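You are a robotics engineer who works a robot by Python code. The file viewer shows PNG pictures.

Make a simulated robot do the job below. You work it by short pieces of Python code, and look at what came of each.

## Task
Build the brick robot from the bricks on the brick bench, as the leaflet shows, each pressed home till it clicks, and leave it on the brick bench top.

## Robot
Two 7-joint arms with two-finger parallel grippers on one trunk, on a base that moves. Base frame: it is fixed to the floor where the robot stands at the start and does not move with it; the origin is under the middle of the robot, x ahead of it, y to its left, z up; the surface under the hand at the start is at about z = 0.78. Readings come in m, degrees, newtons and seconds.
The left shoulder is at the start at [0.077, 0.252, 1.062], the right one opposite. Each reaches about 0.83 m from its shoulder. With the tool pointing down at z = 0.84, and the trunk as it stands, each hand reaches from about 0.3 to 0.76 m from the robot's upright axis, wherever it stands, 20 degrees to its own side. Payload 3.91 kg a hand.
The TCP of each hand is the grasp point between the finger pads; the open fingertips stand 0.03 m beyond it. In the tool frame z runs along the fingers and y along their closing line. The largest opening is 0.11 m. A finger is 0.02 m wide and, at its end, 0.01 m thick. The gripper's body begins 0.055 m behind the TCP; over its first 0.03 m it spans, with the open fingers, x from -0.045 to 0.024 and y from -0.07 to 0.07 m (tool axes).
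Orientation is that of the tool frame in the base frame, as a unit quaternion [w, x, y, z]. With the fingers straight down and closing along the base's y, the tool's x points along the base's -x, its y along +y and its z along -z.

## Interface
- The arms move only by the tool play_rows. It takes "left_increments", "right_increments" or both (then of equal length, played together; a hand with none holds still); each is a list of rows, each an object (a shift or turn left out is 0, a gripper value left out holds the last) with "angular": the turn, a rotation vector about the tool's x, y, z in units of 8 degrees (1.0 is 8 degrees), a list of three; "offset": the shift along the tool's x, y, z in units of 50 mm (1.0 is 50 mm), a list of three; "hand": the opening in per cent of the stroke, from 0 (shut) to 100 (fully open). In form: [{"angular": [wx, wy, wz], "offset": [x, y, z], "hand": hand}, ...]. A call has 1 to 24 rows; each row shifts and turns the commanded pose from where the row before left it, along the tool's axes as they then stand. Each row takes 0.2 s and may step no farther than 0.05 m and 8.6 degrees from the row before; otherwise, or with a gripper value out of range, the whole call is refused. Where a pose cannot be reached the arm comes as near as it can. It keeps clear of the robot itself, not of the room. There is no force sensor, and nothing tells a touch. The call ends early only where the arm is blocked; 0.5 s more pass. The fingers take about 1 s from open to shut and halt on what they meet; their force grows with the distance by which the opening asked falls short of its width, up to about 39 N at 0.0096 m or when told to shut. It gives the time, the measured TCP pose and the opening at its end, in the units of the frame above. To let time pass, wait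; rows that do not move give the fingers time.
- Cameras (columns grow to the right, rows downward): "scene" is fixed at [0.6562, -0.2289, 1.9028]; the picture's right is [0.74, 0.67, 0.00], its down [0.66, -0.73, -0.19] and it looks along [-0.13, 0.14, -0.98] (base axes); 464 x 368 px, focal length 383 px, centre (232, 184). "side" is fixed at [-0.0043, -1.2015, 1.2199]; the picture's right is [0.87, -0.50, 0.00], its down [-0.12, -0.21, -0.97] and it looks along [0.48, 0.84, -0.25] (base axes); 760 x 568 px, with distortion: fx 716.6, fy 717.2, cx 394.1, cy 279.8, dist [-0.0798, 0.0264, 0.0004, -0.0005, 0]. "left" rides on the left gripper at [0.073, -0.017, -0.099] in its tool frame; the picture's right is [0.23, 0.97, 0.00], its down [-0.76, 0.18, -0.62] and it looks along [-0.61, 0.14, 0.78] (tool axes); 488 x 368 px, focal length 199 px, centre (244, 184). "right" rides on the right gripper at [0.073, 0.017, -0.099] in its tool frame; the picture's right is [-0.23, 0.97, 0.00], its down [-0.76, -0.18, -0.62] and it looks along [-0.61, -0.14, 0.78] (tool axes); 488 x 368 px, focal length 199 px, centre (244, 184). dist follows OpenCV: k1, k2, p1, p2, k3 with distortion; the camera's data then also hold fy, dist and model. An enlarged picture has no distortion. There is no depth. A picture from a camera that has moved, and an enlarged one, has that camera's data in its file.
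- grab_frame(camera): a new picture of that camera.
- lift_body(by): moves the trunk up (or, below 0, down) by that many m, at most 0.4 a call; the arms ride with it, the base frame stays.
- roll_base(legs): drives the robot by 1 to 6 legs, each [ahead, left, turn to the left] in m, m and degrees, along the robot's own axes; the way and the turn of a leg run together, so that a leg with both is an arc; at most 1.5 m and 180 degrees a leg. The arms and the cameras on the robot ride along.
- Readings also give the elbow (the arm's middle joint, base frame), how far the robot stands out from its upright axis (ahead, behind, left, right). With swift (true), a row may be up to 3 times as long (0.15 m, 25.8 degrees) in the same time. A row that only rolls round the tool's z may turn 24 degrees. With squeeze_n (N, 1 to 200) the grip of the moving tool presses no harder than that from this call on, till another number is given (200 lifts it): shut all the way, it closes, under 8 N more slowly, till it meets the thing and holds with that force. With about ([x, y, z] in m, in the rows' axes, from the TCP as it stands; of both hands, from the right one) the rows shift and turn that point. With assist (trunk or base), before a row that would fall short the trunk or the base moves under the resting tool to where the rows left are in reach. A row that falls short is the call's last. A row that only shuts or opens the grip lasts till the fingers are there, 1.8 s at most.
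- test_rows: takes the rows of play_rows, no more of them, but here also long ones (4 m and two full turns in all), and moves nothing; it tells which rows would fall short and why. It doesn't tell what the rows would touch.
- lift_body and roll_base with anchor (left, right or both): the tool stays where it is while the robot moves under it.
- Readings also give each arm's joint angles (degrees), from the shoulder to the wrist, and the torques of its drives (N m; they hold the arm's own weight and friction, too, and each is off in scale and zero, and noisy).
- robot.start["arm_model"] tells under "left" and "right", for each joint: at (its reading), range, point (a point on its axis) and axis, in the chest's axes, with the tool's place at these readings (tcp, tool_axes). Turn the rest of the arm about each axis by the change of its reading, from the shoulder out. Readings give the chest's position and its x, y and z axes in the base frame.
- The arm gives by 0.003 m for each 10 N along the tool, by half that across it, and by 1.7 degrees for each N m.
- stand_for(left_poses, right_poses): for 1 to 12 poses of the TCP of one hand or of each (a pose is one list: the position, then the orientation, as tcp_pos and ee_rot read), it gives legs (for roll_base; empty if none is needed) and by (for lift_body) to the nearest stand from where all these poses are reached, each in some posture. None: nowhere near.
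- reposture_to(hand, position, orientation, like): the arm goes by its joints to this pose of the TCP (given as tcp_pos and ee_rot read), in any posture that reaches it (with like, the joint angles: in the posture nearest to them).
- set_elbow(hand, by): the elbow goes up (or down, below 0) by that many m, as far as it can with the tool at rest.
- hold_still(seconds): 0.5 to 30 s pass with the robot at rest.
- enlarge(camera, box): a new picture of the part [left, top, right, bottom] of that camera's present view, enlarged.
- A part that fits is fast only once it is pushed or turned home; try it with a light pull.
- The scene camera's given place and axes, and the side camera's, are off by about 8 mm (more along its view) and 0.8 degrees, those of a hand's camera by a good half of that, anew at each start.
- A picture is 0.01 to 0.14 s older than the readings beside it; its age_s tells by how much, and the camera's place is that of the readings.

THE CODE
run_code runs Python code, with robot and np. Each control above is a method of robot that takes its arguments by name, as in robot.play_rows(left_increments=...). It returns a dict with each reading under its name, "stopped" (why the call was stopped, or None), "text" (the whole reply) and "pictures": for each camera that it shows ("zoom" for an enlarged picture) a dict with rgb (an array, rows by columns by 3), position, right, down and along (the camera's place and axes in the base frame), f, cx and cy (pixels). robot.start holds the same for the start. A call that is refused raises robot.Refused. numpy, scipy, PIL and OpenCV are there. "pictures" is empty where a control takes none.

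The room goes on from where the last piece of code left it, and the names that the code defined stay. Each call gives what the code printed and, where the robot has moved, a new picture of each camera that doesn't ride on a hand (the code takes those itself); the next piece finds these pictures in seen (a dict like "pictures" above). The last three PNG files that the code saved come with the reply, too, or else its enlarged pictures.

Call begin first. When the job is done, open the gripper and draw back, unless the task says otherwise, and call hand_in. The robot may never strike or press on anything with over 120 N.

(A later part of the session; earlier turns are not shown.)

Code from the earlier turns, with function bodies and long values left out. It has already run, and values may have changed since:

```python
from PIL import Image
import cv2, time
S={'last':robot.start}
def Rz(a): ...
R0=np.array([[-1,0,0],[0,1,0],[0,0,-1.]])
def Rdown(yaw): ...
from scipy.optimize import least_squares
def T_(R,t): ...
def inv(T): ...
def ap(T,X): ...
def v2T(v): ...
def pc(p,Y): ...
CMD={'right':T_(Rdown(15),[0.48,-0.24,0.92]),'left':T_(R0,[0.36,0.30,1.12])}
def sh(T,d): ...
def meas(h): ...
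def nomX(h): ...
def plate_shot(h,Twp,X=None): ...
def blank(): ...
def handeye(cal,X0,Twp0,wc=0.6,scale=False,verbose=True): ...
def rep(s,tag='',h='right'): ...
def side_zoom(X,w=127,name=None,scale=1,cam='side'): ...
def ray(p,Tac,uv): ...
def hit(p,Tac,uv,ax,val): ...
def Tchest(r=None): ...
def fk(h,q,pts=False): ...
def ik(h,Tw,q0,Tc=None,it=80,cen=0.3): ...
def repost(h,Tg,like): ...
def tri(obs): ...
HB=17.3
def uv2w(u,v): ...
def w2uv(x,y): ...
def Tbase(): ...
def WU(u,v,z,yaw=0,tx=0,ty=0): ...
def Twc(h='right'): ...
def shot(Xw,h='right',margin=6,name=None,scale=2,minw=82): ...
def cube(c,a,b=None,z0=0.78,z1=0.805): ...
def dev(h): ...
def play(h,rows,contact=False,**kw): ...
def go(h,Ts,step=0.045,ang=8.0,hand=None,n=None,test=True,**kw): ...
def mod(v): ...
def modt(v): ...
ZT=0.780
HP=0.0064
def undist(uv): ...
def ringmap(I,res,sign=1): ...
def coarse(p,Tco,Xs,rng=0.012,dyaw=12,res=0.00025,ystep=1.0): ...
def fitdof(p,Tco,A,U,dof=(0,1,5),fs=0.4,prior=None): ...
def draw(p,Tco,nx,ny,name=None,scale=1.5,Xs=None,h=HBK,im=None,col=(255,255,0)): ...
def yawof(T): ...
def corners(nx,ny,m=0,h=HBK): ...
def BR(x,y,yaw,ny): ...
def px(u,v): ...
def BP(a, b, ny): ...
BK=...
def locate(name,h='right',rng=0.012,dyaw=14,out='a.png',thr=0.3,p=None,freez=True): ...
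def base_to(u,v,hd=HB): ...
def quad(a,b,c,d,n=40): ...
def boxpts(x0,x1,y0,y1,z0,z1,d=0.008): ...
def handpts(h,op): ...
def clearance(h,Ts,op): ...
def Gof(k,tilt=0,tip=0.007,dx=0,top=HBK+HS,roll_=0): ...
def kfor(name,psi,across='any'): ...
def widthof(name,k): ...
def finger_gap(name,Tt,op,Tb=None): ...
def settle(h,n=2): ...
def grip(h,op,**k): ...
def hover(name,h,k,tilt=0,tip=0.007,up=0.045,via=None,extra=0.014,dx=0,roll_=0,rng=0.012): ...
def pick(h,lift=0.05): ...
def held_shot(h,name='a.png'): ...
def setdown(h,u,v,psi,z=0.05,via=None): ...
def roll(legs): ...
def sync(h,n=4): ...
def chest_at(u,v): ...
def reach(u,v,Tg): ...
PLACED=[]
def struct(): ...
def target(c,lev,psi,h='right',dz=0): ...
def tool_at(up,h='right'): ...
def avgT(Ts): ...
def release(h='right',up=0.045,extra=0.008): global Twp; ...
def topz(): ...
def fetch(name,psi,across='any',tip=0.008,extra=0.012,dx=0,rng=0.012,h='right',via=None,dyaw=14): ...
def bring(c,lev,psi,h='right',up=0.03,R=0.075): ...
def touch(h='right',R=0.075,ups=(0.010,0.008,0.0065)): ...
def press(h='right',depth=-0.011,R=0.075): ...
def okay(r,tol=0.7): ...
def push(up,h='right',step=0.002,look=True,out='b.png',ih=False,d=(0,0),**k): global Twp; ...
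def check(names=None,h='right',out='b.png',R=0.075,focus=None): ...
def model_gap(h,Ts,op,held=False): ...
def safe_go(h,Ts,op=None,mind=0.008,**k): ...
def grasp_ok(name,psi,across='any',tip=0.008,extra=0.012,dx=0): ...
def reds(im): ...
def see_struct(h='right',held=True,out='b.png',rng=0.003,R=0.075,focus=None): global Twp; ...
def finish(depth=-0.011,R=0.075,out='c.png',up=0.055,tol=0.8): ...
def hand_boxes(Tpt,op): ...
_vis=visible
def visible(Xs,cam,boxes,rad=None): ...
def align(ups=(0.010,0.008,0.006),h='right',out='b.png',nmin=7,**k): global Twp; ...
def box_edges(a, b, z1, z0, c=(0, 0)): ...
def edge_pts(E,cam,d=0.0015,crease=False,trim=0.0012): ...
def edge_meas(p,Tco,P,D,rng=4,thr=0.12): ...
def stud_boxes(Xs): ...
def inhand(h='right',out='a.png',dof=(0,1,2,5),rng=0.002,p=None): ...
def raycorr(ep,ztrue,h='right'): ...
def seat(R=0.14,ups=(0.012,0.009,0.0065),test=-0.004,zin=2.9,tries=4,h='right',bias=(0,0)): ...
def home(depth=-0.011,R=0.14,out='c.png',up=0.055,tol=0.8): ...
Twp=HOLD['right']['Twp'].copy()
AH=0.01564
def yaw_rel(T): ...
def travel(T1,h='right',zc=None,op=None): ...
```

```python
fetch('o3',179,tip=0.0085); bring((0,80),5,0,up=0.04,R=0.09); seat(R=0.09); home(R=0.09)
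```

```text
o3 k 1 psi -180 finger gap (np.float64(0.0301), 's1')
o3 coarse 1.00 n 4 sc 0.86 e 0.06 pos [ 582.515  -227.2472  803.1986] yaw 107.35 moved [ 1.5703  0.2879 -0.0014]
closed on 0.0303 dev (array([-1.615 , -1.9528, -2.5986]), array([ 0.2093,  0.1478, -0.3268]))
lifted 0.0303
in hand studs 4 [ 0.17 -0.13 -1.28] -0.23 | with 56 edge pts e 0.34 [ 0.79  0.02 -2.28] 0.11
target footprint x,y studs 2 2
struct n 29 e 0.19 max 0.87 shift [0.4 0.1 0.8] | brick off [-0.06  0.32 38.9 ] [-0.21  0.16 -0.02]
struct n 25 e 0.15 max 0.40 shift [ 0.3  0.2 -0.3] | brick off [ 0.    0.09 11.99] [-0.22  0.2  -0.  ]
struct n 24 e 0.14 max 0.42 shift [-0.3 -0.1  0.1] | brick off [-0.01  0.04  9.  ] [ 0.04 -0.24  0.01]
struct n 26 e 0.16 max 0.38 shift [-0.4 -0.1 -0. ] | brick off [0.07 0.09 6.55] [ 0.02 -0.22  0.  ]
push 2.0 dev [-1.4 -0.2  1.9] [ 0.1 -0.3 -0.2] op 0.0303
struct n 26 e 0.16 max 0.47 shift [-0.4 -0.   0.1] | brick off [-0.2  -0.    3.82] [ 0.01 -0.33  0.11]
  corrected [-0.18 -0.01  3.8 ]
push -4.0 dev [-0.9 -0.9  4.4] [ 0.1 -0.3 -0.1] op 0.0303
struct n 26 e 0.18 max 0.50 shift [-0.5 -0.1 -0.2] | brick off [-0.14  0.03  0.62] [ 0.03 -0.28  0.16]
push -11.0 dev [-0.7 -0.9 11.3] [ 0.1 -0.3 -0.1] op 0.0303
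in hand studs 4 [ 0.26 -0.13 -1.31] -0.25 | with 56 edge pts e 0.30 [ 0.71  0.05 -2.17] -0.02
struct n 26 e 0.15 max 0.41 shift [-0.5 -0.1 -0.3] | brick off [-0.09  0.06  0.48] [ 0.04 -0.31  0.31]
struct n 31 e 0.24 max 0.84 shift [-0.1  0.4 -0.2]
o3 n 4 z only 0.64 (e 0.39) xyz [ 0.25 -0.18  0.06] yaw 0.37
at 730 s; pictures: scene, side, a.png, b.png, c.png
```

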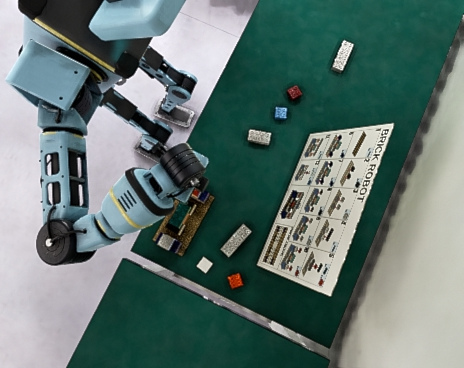

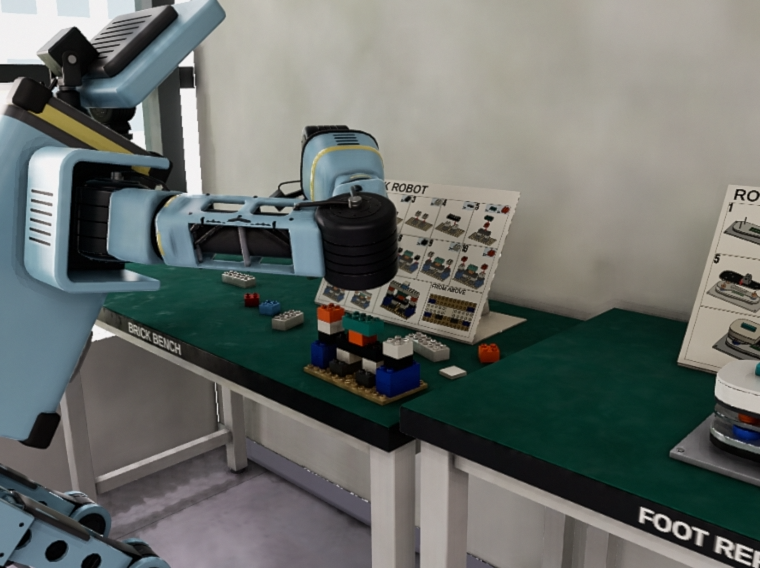

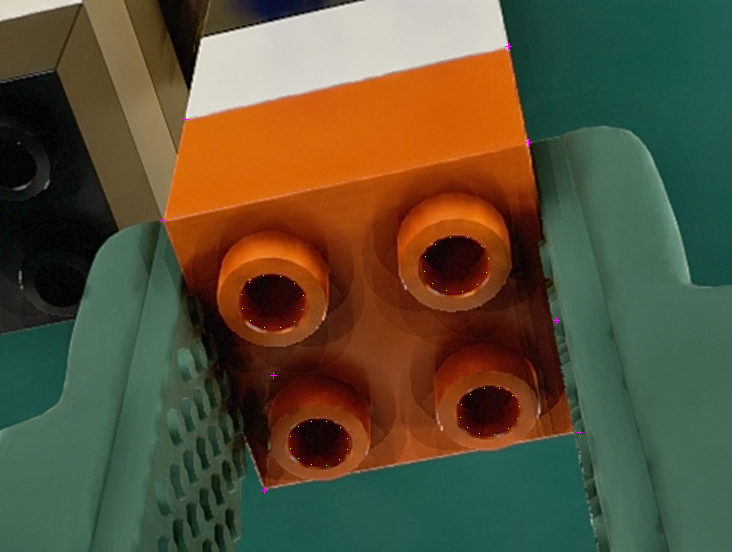

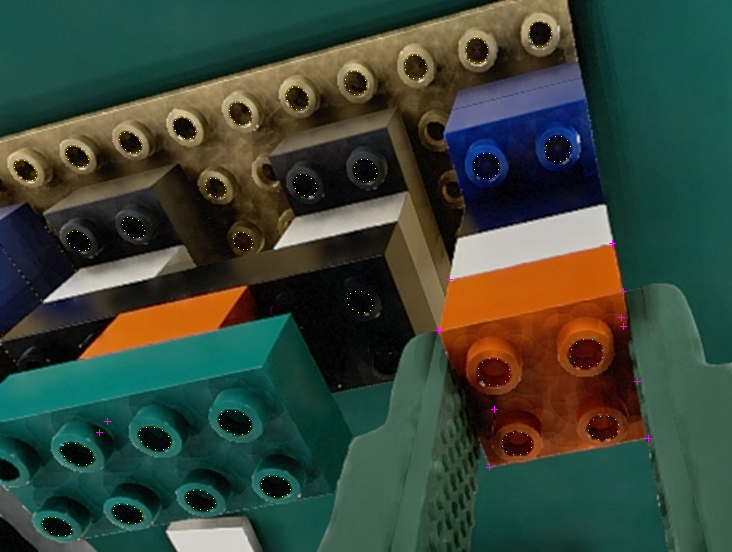

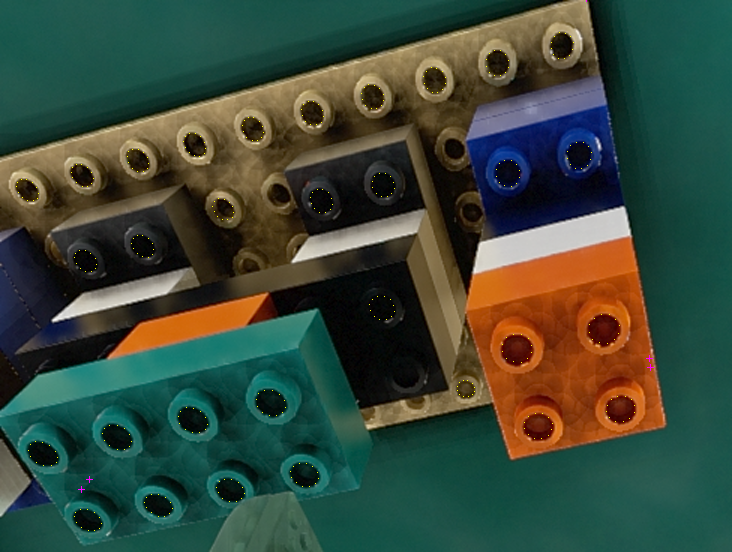

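```python
assert PLACED[-1]['name']=='o3'
fetch('o1',43,tip=0.0085); bring((0,-80),5,0,up=0.04,R=0.09); seat(R=0.09); home(R=0.09)
ps=side_zoom(ap(Twp,[0,0.0,0.05])+[-0.008,0.004,0],150,'a.png',1.2)
for psi in (73,-107): grasp_ok('s1',psi,'width')
```

```text
o1 k 0 psi 43 finger gap (np.float64(0.0352), 's1')
o1 coarse 0.98 n 4 sc 0.77 e 0.06 pos [ 714.9979 -275.5636  804.6168] yaw 60.88 moved [-2.3655  1.1453  1.4168]
closed on 0.0303 dev (array([ 0.2021, -1.2364, -1.4168]), array([ 0.058 , -0.0988, -0.3661]))
lifted 0.0303
in hand studs 4 [-1.09 -0.03  0.51] -0.34 | with 55 edge pts e 0.29 [-0.96  0.01  0.08] 0.09
target footprint x,y studs 2 2
struct n 30 e 0.30 max 0.89 shift [ 0.3 -0.3  0.3] | brick off [ 0.33 -0.32 39.31] [0.3  0.29 0.07]
struct n 25 e 0.26 max 0.91 shift [-0.4  0.1 -0.1] | brick off [ 0.15 -0.32 11.96] [ 0.12 -0.34  0.15]
struct n 25 e 0.26 max 0.93 shift [0.3 0.4 0.2] | brick off [ 0.13 -0.32  8.89] [-0.09  0.12  0.17]
struct n 24 e 0.31 max 1.13 shift [ 0.4 -0.   0.3] | brick off [-0.08  0.16  6.4 ] [-0.11  0.12  0.14]
push 2.0 dev [-2.2 -1.   1.5] [-0.1 -0.  -0.3] op 0.0303
struct n 23 e 0.27 max 0.84 shift [-0.3 -0.1  0.1] | brick off [-0.21  0.23  3.63] [-0.09 -0.02 -0.36]
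  corrected [-0.32  0.26  3.8 ]
push -4.0 dev [-1.6 -0.3  3.4] [-0.2 -0.1 -0.3] op 0.0303
struct n 24 e 0.28 max 0.73 shift [-0.5 -0.1 -0.7] | brick off [-0.15  0.26  0.31] [-0.14 -0.12 -0.38]
push -11.0 dev [-1.7 -0.2 10.3] [-0.1 -0.2 -0.3] op 0.0303
in hand studs 4 [-1.56 -0.14  0.96] -0.4 | with 55 edge pts e 0.38 [-1.08  0.02  0.04] -0.03
struct n 24 e 0.28 max 0.77 shift [-0.7 -0.1 -0.7] | brick off [-0.07  0.29  0.31] [-0.17 -0.24 -0.27]
struct n 29 e 0.31 max 0.97 shift [-0.8 -0.3 -0.4]
o1 n 4 z only 0.14 (e 0.51) xyz [ 0.16  0.16 -0.13] yaw -0.26
s1 psi 73 finger (np.float64(0.277), 'w24') model 0.084 leaflet 0.032 ik 0.0000 margin 28
s1 psi -107 finger (np.float64(0.277), 'w24') model 0.079 leaflet 0.032 ik 0.0000 margin 27
at 753 s; pictures: scene, side, b.png, c.png, a.png
```

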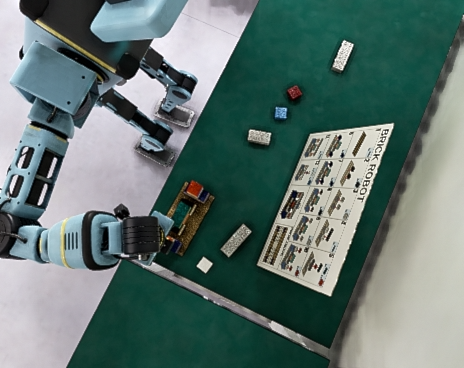

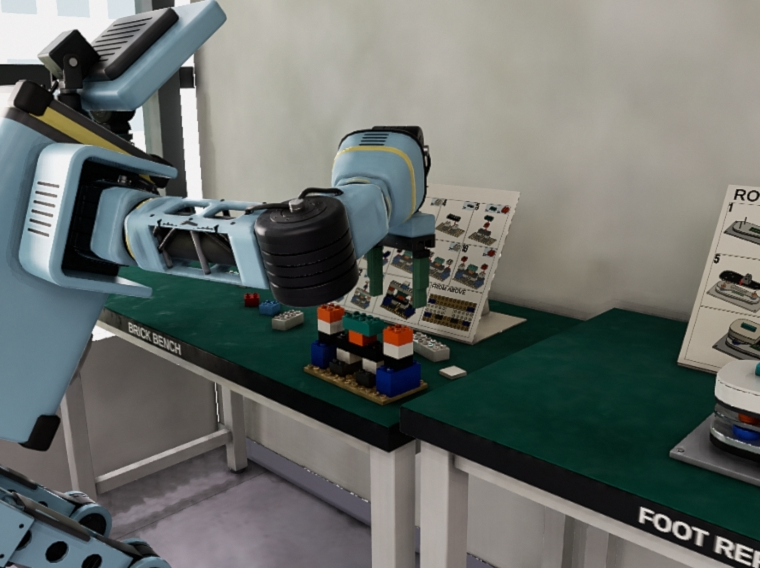

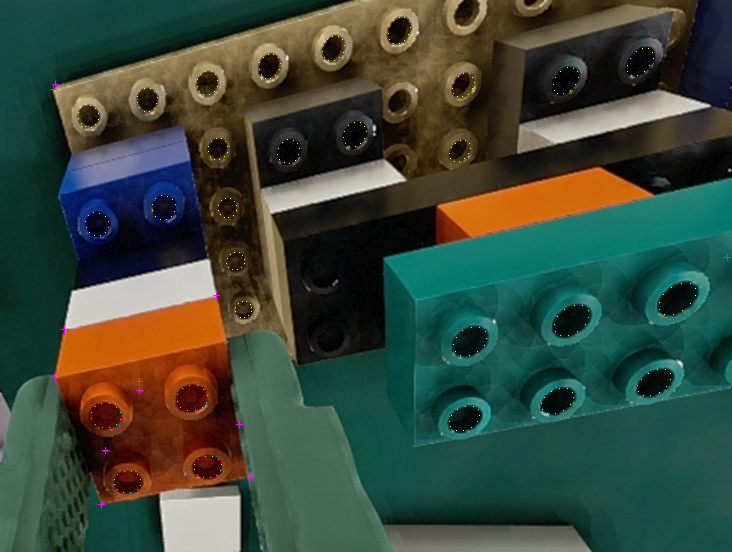

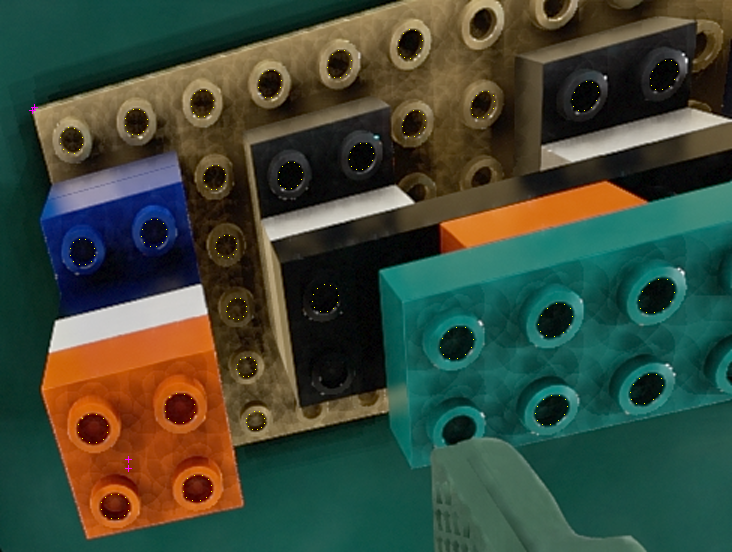

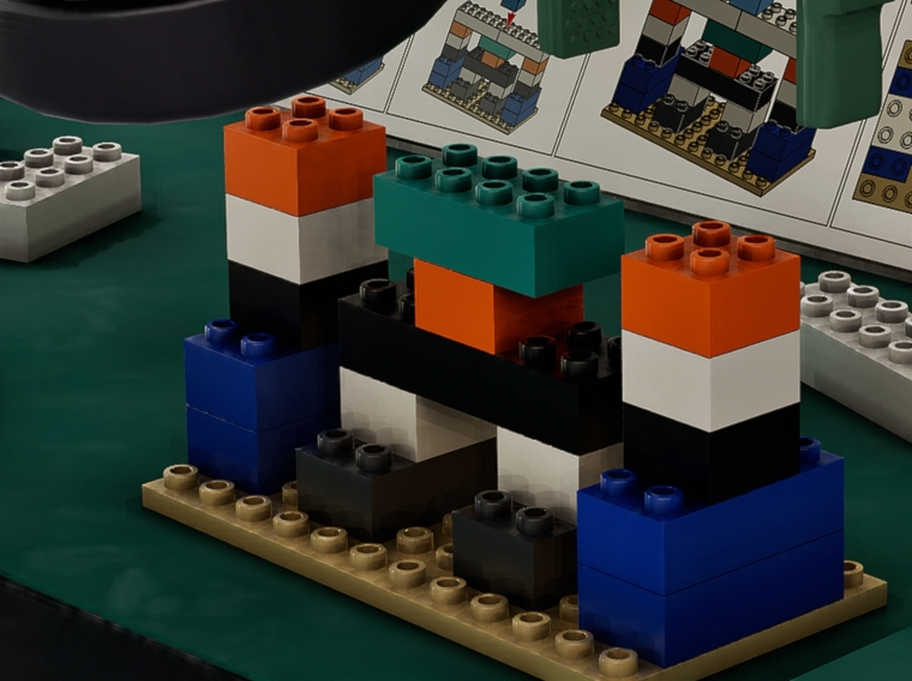

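```python
fetch('s1',-107,'width',tip=0.008); bring((0,-48),6,-90,up=0.04,R=0.15); seat(R=0.15,test=-0.007)
```

```text
s1 k 1 psi -107 finger gap (np.float64(0.277), 'w24')
s1 coarse 1.05 n 12 sc 0.77 e 0.09 pos [ 643.5724 -190.5544  803.9211] yaw 179.95 moved [0.5346 3.7219 0.7211]
closed on 0.0304 dev (array([-1.5724, -0.6456, -1.8211]), array([ 0.081 ,  0.0809, -0.1927]))
lifted 0.0304
in hand studs 12 [-0.65 -0.11 -0.28] -0.13 | with 114 edge pts e 0.27 [-0.52 -0.09 -0.82] 0.08
target footprint x,y studs 2 6
struct n 24 e 0.14 max 0.62 shift [0.6 0.4 1.5] | brick off [-0.18  0.2  38.71] [-0.26  0.13  0.1 ]
struct n 19 e 0.13 max 0.29 shift [ 1.2 -0.1 -0.9] | brick off [-0.4  -0.23 12.77] [0.19 0.38 0.11]
struct n 19 e 0.16 max 0.53 shift [-0.9 -0.2 -0.7] | brick off [0.47 0.23 9.76] [-0.02 -0.28  0.08]
struct n 19 e 0.17 max 0.47 shift [0.  0.4 0. ] | brick off [-0.44 -0.3   6.51] [-0.06 -0.27  0.09]
push 2.0 dev [-1.8 -0.4  1.8] [-0.1  0.2 -0. ] op 0.0304
struct n 19 e 0.11 max 0.33 shift [ 0.  -0.2 -0.2] | brick off [-0.02  0.32  4.15] [-0.09  0.11 -0.22]
  corrected [-0.07  0.08  3.8 ]
push -7.0 dev [-2.5 -0.6  7.7] [-0.1 -0.2 -0.2] op 0.0304
struct n 19 e 0.17 max 0.47 shift [-0.4 -0.1 -0.2] | brick off [-0.03  0.31  1.02] [-0.14 -0.13 -0.24]
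at 771 s; pictures: scene, side, a.png, b.png
```

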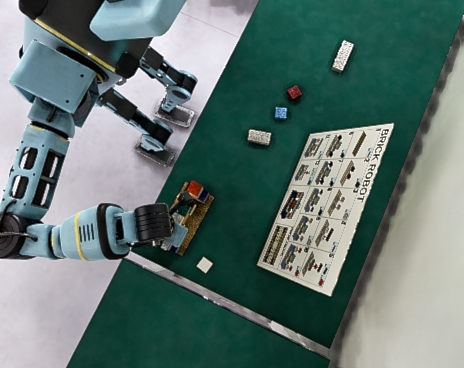

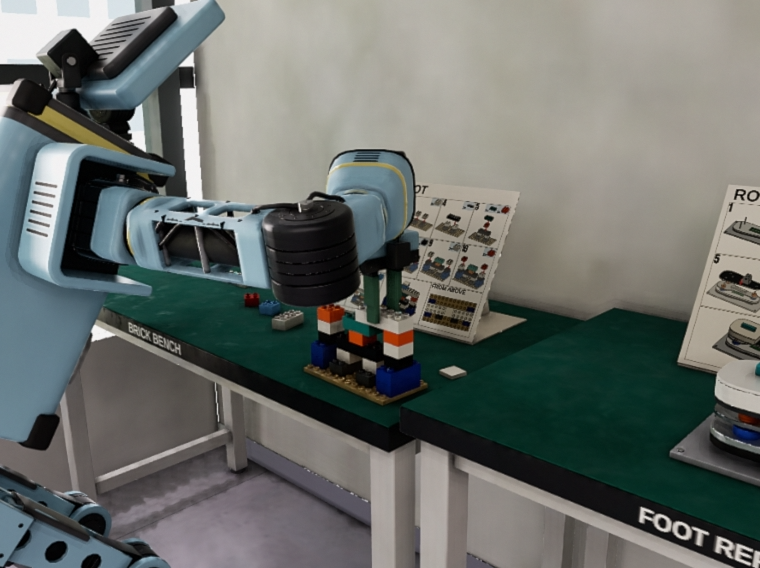

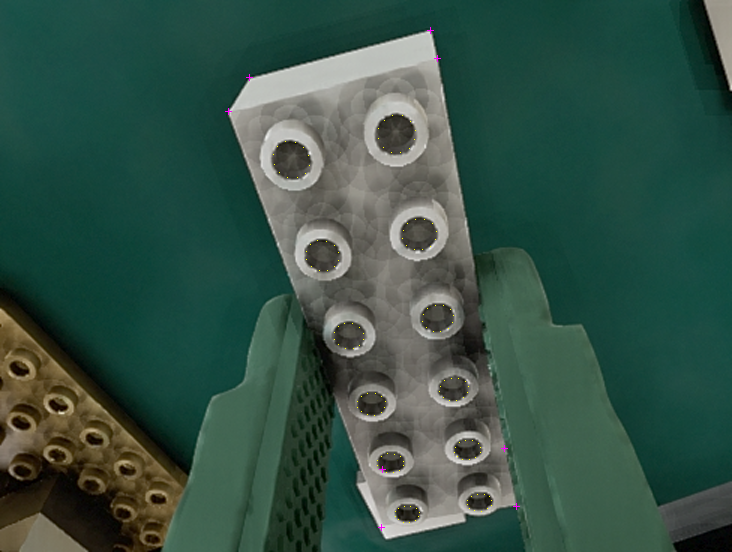

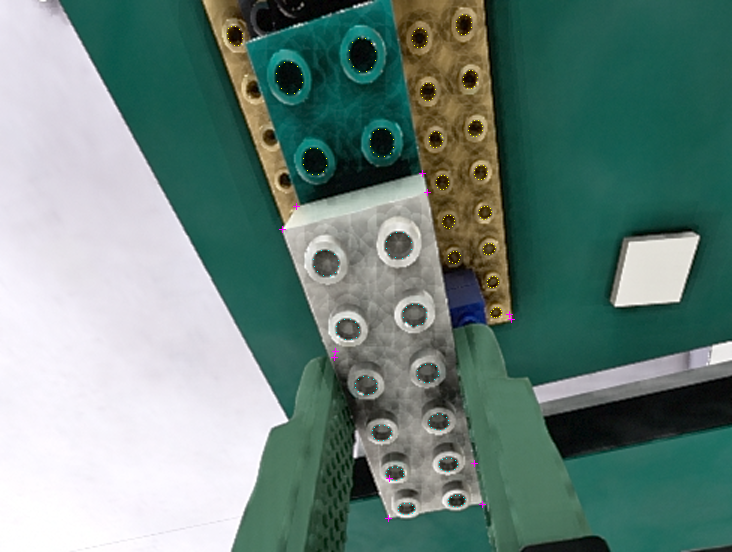

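```python
push(-0.011,R=0.15,out=None); home(-0.014,R=0.15,tol=0.9)
safe_go('right',[sh(CMD['right'],[0,0,0.02]),WU(0.47,-0.15,1.0,0)])
ps=side_zoom(ap(Twp,[0,0.0,0.06])+[-0.008,0.004,0],150,'a.png',1.2)
```

```text
push -11.0 dev [-2.4 -0.7 11.5] [ 0.1 -0.1 -0. ] op 0.0304
struct n 19 e 0.17 max 0.47 shift [-0.5 -0.3 -0.3] | brick off [-0.02  0.3   0.89] [-0.03 -0.17 -0.24]
push -14.0 dev [-2.4 -0.7 14.5] [ 0.1 -0.1 -0. ] op 0.0304
in hand studs 12 [-0.67 -0.08 -0.25] -0.12 | with 114 edge pts e 0.27 [-0.54 -0.06 -0.73] 0.02
struct n 19 e 0.18 max 0.55 shift [-0.6 -0.3 -0.4] | brick off [0.08 0.28 0.86] [-0.03 -0.24 -0.17]
struct n 36 e 0.13 max 0.44 shift [-0.5  0.4 -0.9]
s1 n 12 z only 0.08 (e 0.22) xyz [-0.11  0.05  0.13] yaw -0.06 corner z [0.09 0.02 0.14 0.07]
at 782 s; pictures: scene, side, b.png, c.png, a.png
```

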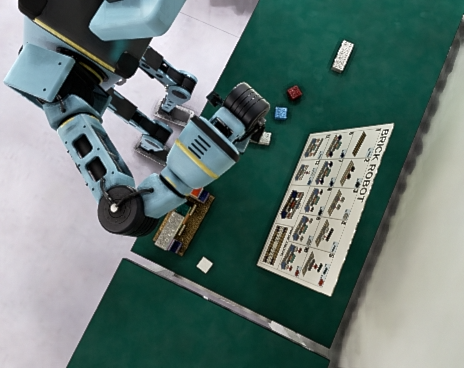

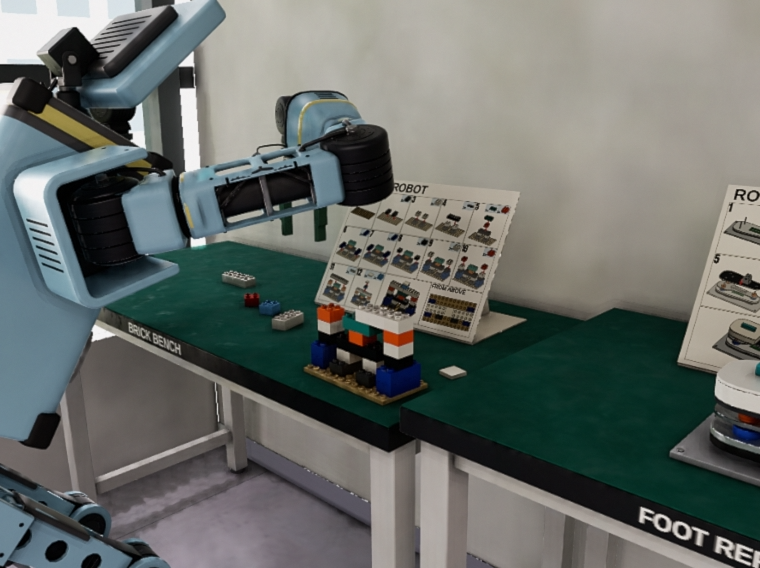

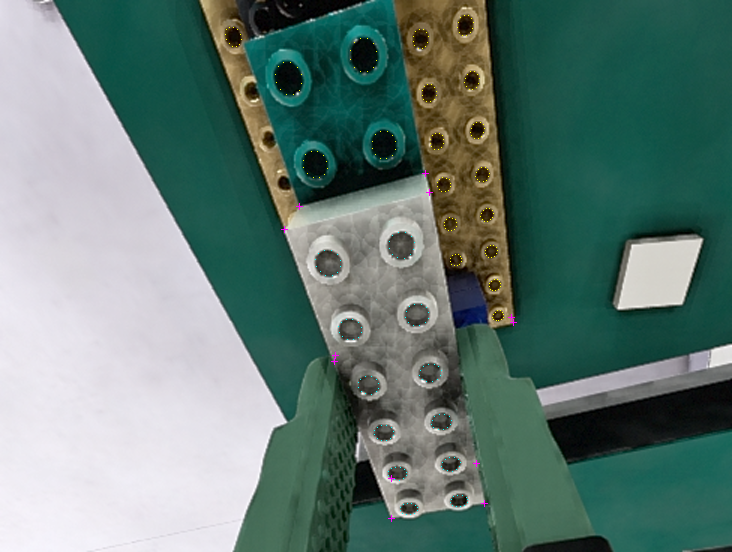

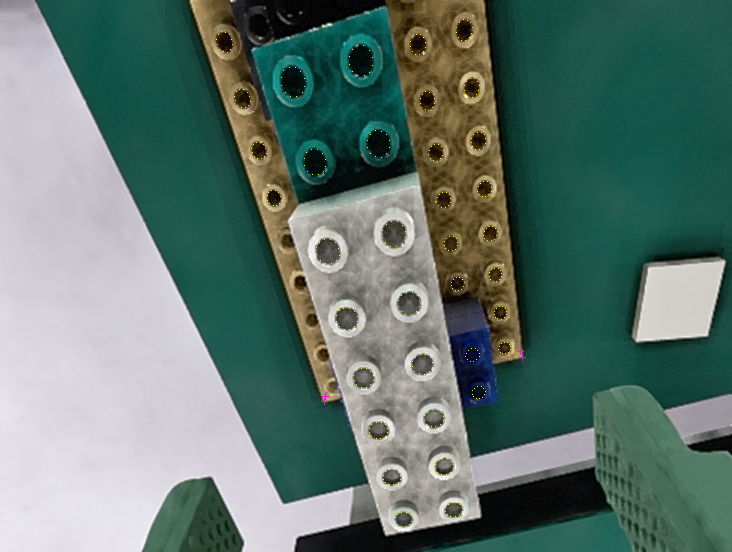

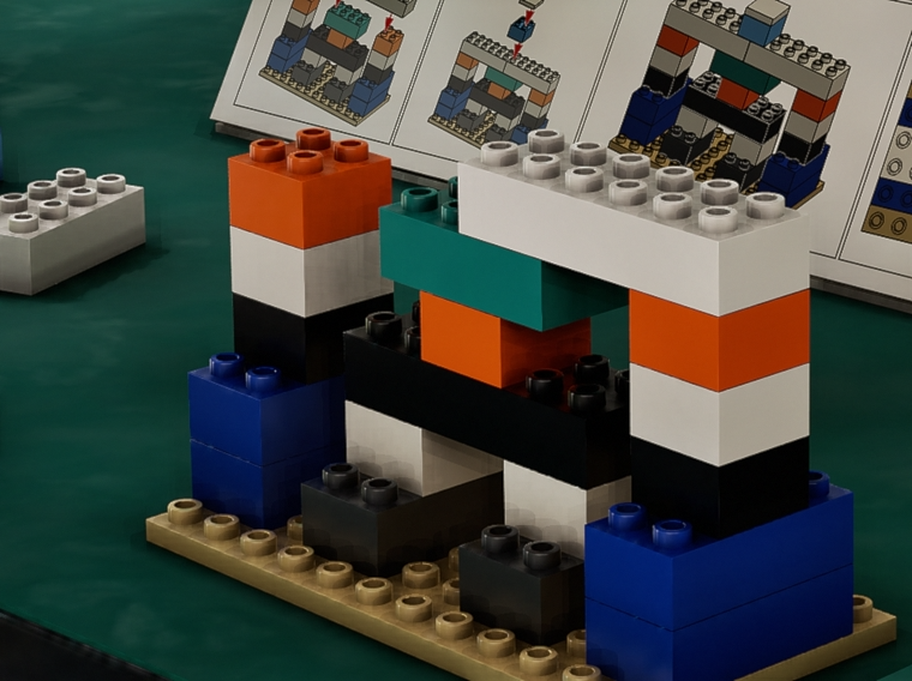

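```python
base_to(0.05,0.19)
repost('right',WU(0.47,0.0,0.99,0),S['last']['right_joint angles'])
grasp_ok('s2',90,'width')
fetch('s2',90,'width',tip=0.008); print('elbow',S['last']['right_elbow'])
bring((0,48),6,90,up=0.04,R=0.15)
dy=Twp[:3,:3]@[0,0.002,0]
go('right',sh(tool_at(0.028),dy),step=0.012); settle('right'); see_struct(R=0.15)
go('right',sh(tool_at(0.013),dy),step=0.006); settle('right'); see_struct(R=0.15);
```

```text
base None [-0.013, 0.1975, 17.5] [0.0463 0.1924]
sync right [-1.6 -0.1  0.2] [ 0.04 -0.05 -0.1 ]
None [130.1, 47.1, -79.2, 121.7, 103.9, -101.2, 76.5] [0.4397, -0.1616, 1.1123]
 t 788.3 [447.9 139.5 990.4] [ 0.11 -0.11 17.36] 0.0816
s2 psi 90 finger (np.float64(0.1567), 'red') model 0.492 leaflet 0.174 ik 0.0000 margin 13
s2 k 1 psi 90 finger gap (np.float64(0.1567), 'red')
s2 coarse 0.92 n 12 sc 0.69 e 0.11 pos [508.6626 452.5634 803.5173] yaw 17.58 moved [-0.0241  0.8579  0.3173]
closed on 0.0304 dev (array([-0.1626, -0.4634,  0.4827]), array([-0.0924,  0.0677,  0.1497]))
lifted 0.0304
in hand studs 12 [-0.19 -0.01  0.32] -0.24 | with 116 edge pts e 0.26 [-0.06 -0.02 -0.16] -0.12
elbow [0.4216, 0.1598, 1.0487]
target footprint x,y studs 2 6
struct n 19 e 0.13 max 0.46 shift [-0.5 -1.2  1. ] | brick off [ 0.44  1.08 39.08] [ 0.06 -0.02  0.07]
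struct n 18 e 0.14 max 0.35 shift [-0.4 -0.2 -0.2] | brick off [ 0.15  2.03 28.29] [ 0.09 -0.08  0.14]
struct n 18 e 0.19 max 0.49 shift [0.2 0.2 0.4] | brick off [-0.43  1.67 12.61] [ 0.05 -0.05  0.1 ]
at 804 s; pictures: scene, side, a.png, b.png
```

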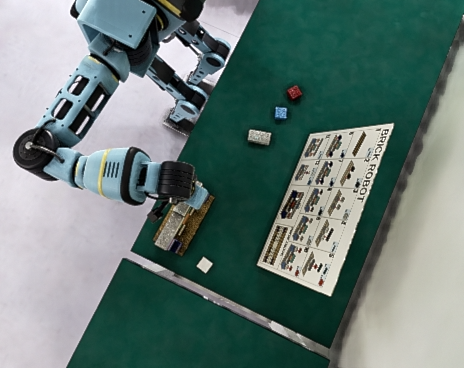

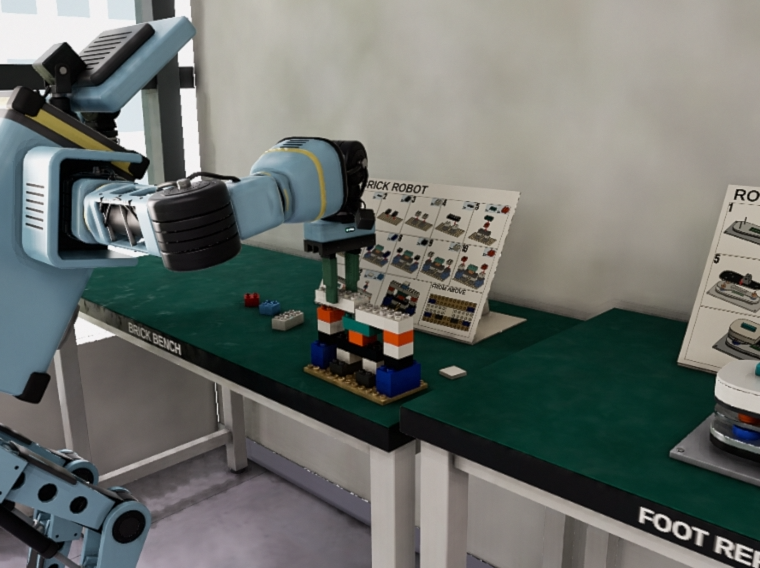

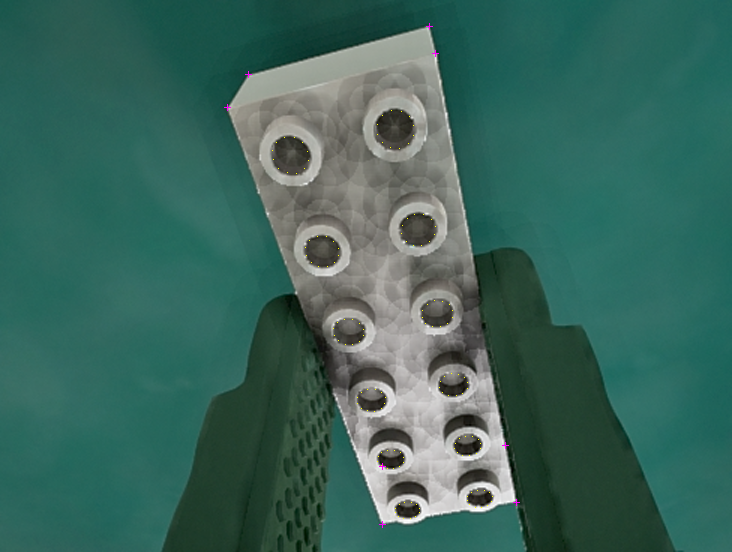

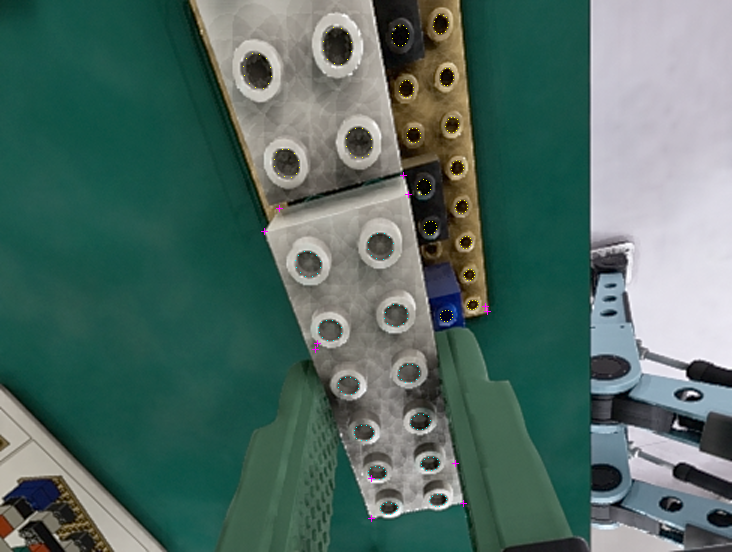

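```python
seat(R=0.15,test=-0.007,ups=(0.011,0.009,0.0065))
```

```text
struct n 18 e 0.17 max 0.39 shift [-0.4 -0.1 -0.4] | brick off [ 0.6  -0.04 11.43] [ 0.07 -0.05 -0.4 ]
struct n 18 e 0.15 max 0.39 shift [ 0.3 -0.   0.3] | brick off [-0.53 -0.09  8.82] [ 0.08 -0.07  0.09]
struct n 17 e 0.15 max 0.34 shift [-0.5 -0.4 -0.3] | brick off [0.31 0.33 6.8 ] [ 0.05 -0.07  0.1 ]
push 2.0 dev [0.6 0.4 2.7] [ 0.  -0.4 -0. ] op 0.0304
struct n 17 e 0.18 max 0.52 shift [-0.2  0.4  0.1] | brick off [-0.01 -0.31  4.54] [-0.07 -0.16 -0.04]
  corrected [0.09 0.17 3.8 ]
push -7.0 dev [-0.5 -0.9  6.9] [ 0.2 -0.6 -0. ] op 0.0304
struct n 17 e 0.18 max 0.44 shift [-0.7  0.4 -1.3] | brick off [-0.   -0.3   1.16] [-0.1  -0.41 -0.02]
at 811 s; pictures: scene, side, b.png
```

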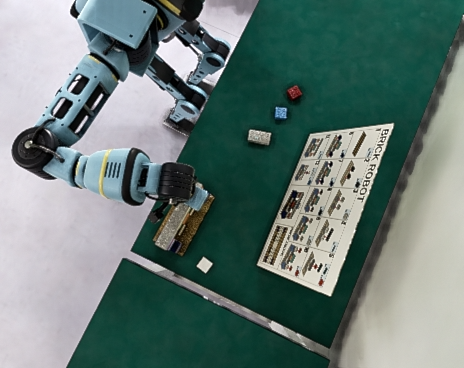

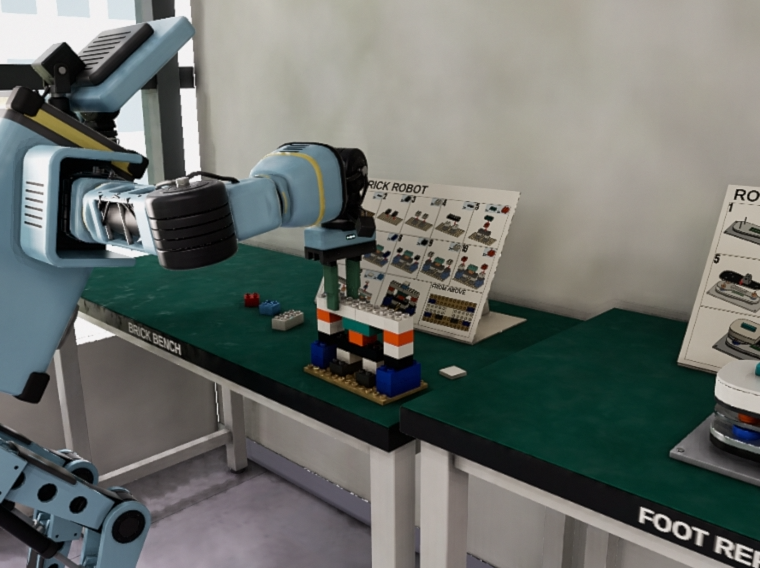

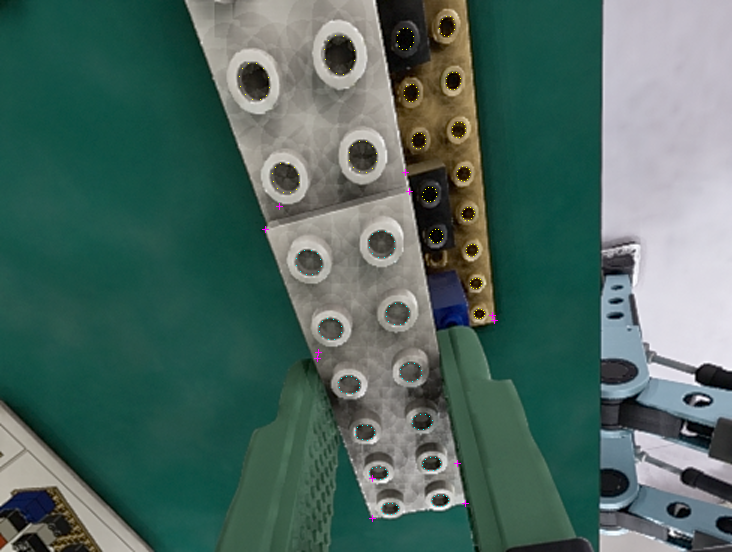

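```python
home(-0.0145,R=0.15,tol=1.35)
safe_go('right',sh(CMD['right'],[0,0,0.02]))
for psi in (17,107): grasp_ok('lb',psi)
fetch('lb',107,tip=0.0085,dyaw=20); print('elbow',S['last']['right_elbow']); bring((0,0),7,90,up=0.035,R=0.12); seat(R=0.12)
```

```text
push -14.5 dev [-0.5 -0.9 14.1] [ 0.2 -0.7 -0. ] op 0.0304
in hand studs 12 [-0.13 -0.07  0.08] -0.14 | with 104 edge pts e 0.23 [ 0.21 -0.   -0.52] -0.03
struct n 17 e 0.21 max 0.56 shift [-1.   0.4 -1.4] | brick off [ 0.06 -0.55  1.28] [-0.1  -0.54 -0.08]
struct n 31 e 0.14 max 0.41 shift [ 0.6 -0.5  0.4]
s2 n 12 z only 0.30 (e 0.16) xyz [ 0.07 -0.04  0.36] yaw 0.01 corner z [0.22 0.19 0.42 0.39]
lb psi 17 finger (np.float64(0.0265), 'red') model 0.269 leaflet 0.082 ik 0.0000 margin 29
lb psi 107 finger (np.float64(0.0375), 'red') model 0.227 leaflet 0.060 ik 0.0000 margin 29
lb k 0 psi 107 finger gap (np.float64(0.0375), 'red')
lb coarse 0.98 n 4 sc 0.77 e 0.04 pos [489.1557 181.5312 803.7677] yaw 126.82 moved [0.7057 0.0812 0.5677]
closed on 0.0305 dev (array([-0.3557,  0.9688,  0.3323]), array([ 0.1538,  0.0512, -0.3101]))
lifted 0.0305
in hand studs 4 [-0.32 -0.06 -0.27] -0.14 | with 55 edge pts e 0.23 [-0.06  0.01 -0.72] -0.07
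elbow [0.4572, -0.1251, 1.0345]
target footprint x,y studs 2 2
struct n 31 e 0.18 max 0.73 shift [ 0.4  0.4 -0. ] | brick off [ 0.11  0.03 35.01] [-0.17  0.2  -0.18]
struct n 31 e 0.16 max 0.48 shift [-0.7  0.4 -0.2] | brick off [ 0.41 -0.58 12.15] [ 0.06 -0.16  0.32]
struct n 31 e 0.16 max 0.51 shift [ 0.7  0.1 -0.1] | brick off [-0.08  0.3   9.15] [-0.19  0.29 -0.17]
struct n 32 e 0.17 max 0.50 shift [-0.2 -0.5 -0.6] | brick off [-0.08  0.33  7.11] [ 0.07 -0.16 -0.13]
push 2.0 dev [-1.3  0.1  0.8] [ 0.1 -0.3 -0.2] op 0.0305
struct n 32 e 0.15 max 0.39 shift [-0.6  0.2 -1. ] | brick off [-0.01 -0.25  3.79] [ 0.   -0.29 -0.17]
  corrected [-0.01 -0.25  3.8 ]
push -4.0 dev [-0.7 -1.3  5.2] [ 0.1 -0.3 -0.2] op 0.0305
struct n 32 e 0.17 max 0.44 shift [-0.7  0.2  0.5] | brick off [ 0.04 -0.25  0.69] [-0.01 -0.35 -0.19]
at 836 s; pictures: scene, side, c.png, a.png, b.png
```

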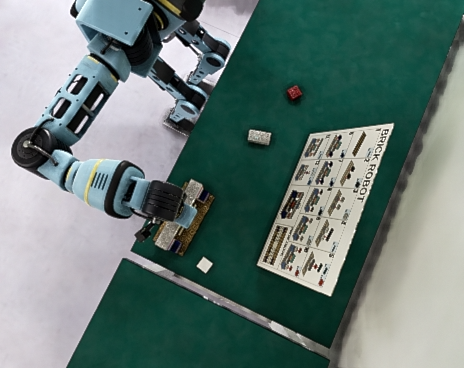

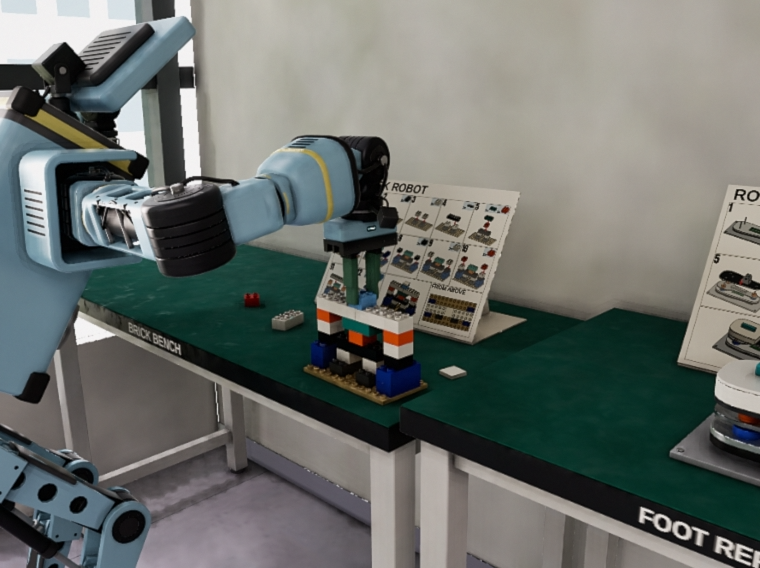

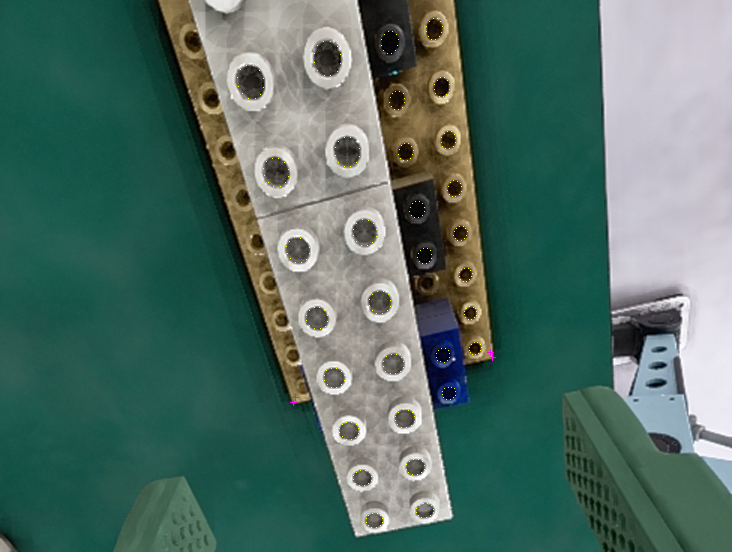

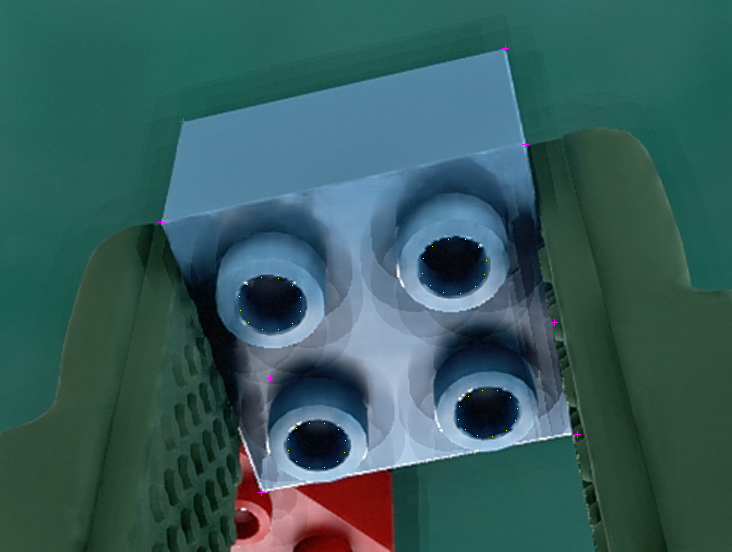

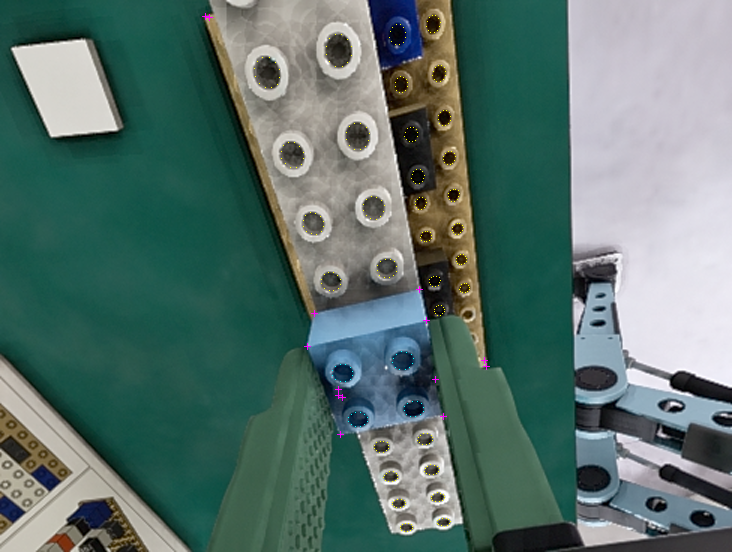

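```python
home(-0.011,R=0.12,tol=1.0)
def tile_fit(p,Tco,dof=(0,1,2,5),boxes=[],rngs=(14,6,3),prior=None,crease=False,out='a.png'):
    E=box_edges(AH,AH,0,-HP); dof=list(dof); T0=Tco.copy()
    for rg_ in rngs:
        cam=inv(Tco)[:3,3]; P,D,I,Tt=edge_pts(E,cam,d=0.001,crease=crease)
        m=_vis(P,cam,boxes,0.0006) if boxes else np.ones(len(P),bool)
        Q,N,ok=edge_meas(p,Tco,P,D,rg_,thr=0.25); ok&=m
        def T(v): w=np.zeros(6); w[dof]=v; return Tco@v2T(w)
        f=lambda v:((pc(p,ap(T(v),P[ok]))-Q[ok])*N[ok]).sum(1)
        s=least_squares(f,np.zeros(len(dof)),loss='soft_l1',f_scale=0.4,x_scale=0.001); Tco=T(s.x)
    im=cv2.resize(p['rgb'],None,fx=1.5,fy=1.5,interpolation=cv2.INTER_CUBIC)
    for q in pc(p,ap(Tco,P[ok]))*1.5-0.5: cv2.circle(im,(int(round(q[0])),int(round(q[1]))),1,(255,0,255),-1)
    if out: Image.fromarray(im).save(out)
    print('tile fit n',ok.sum(),'e %.2f'%np.median(np.abs(s.fun)),'moved',((inv(T0)@Tco)[:3,3]*1e3).round(2),'%.2f'%yawof(inv(T0)@Tco))
    return Tco
BK['tile']=dict(ny=2,T=T_(Rz(5.3),[0.6235,-0.3035,ZT+HP]))
def arm_gap(Tg):
    q,e,mg,el=ik('right',Tg,S['last']['right_joint angles'],cen=0); Q=ap(inv(Twp),np.linspace(el,ap(Tg,[0,0,-.19]),20)); _,boxes=struct()
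    P=ap(inv(Twp)@Tg,handpts('right',0.07)); d=lambda Q:min(np.linalg.norm(np.maximum(np.maximum(lo-Q,Q-hi),0),axis=1).min() for _,lo,hi in boxes)
    print('ik %.4f margin %.0f forearm-model %.3f hand-model %.3f'%(e,mg,d(Q)-0.06,d(P)),el)
for k in range(4):
    print((5.3-HB+90*k+130)%360-130,end=' '); arm_gap(BK['tile']['T']@Gof(k,0,0.002,top=HP))
```

```text
push -11.0 dev [-0.8 -1.2 12.1] [ 0.1 -0.4 -0.3] op 0.0305
in hand studs 4 [-0.24 -0.01 -0.31] -0.15 | with 55 edge pts e 0.31 [-0.07  0.01 -0.73] 0.06
struct n 32 e 0.15 max 0.39 shift [-0.7  0.1  0.5] | brick off [ 0.06 -0.24  0.6 ] [ 0.07 -0.35 -0.34]
struct n 46 e 0.15 max 0.44 shift [-0.3 -0.7 -0.2]
lb n 4 z only 0.32 (e 0.07) xyz [-0.    0.07  0.16] yaw -0.00
-12.0 ik 0.0000 margin 32 forearm-model 0.043 hand-model 0.001 [ 0.3174 -0.3042  1.0414]
78.0 ik 0.0000 margin 33 forearm-model 0.043 hand-model 0.035 [ 0.3175 -0.3041  1.0424]
168.0 ik 0.0393 margin 0 forearm-model 0.043 hand-model 0.054 [ 0.3173 -0.3042  1.0416]
-102.0 ik 0.5096 margin 0 forearm-model 0.043 hand-model 0.035 [ 0.3167 -0.3046  1.0415]
at 842 s; pictures: scene, side, a.png, b.png, c.png
```

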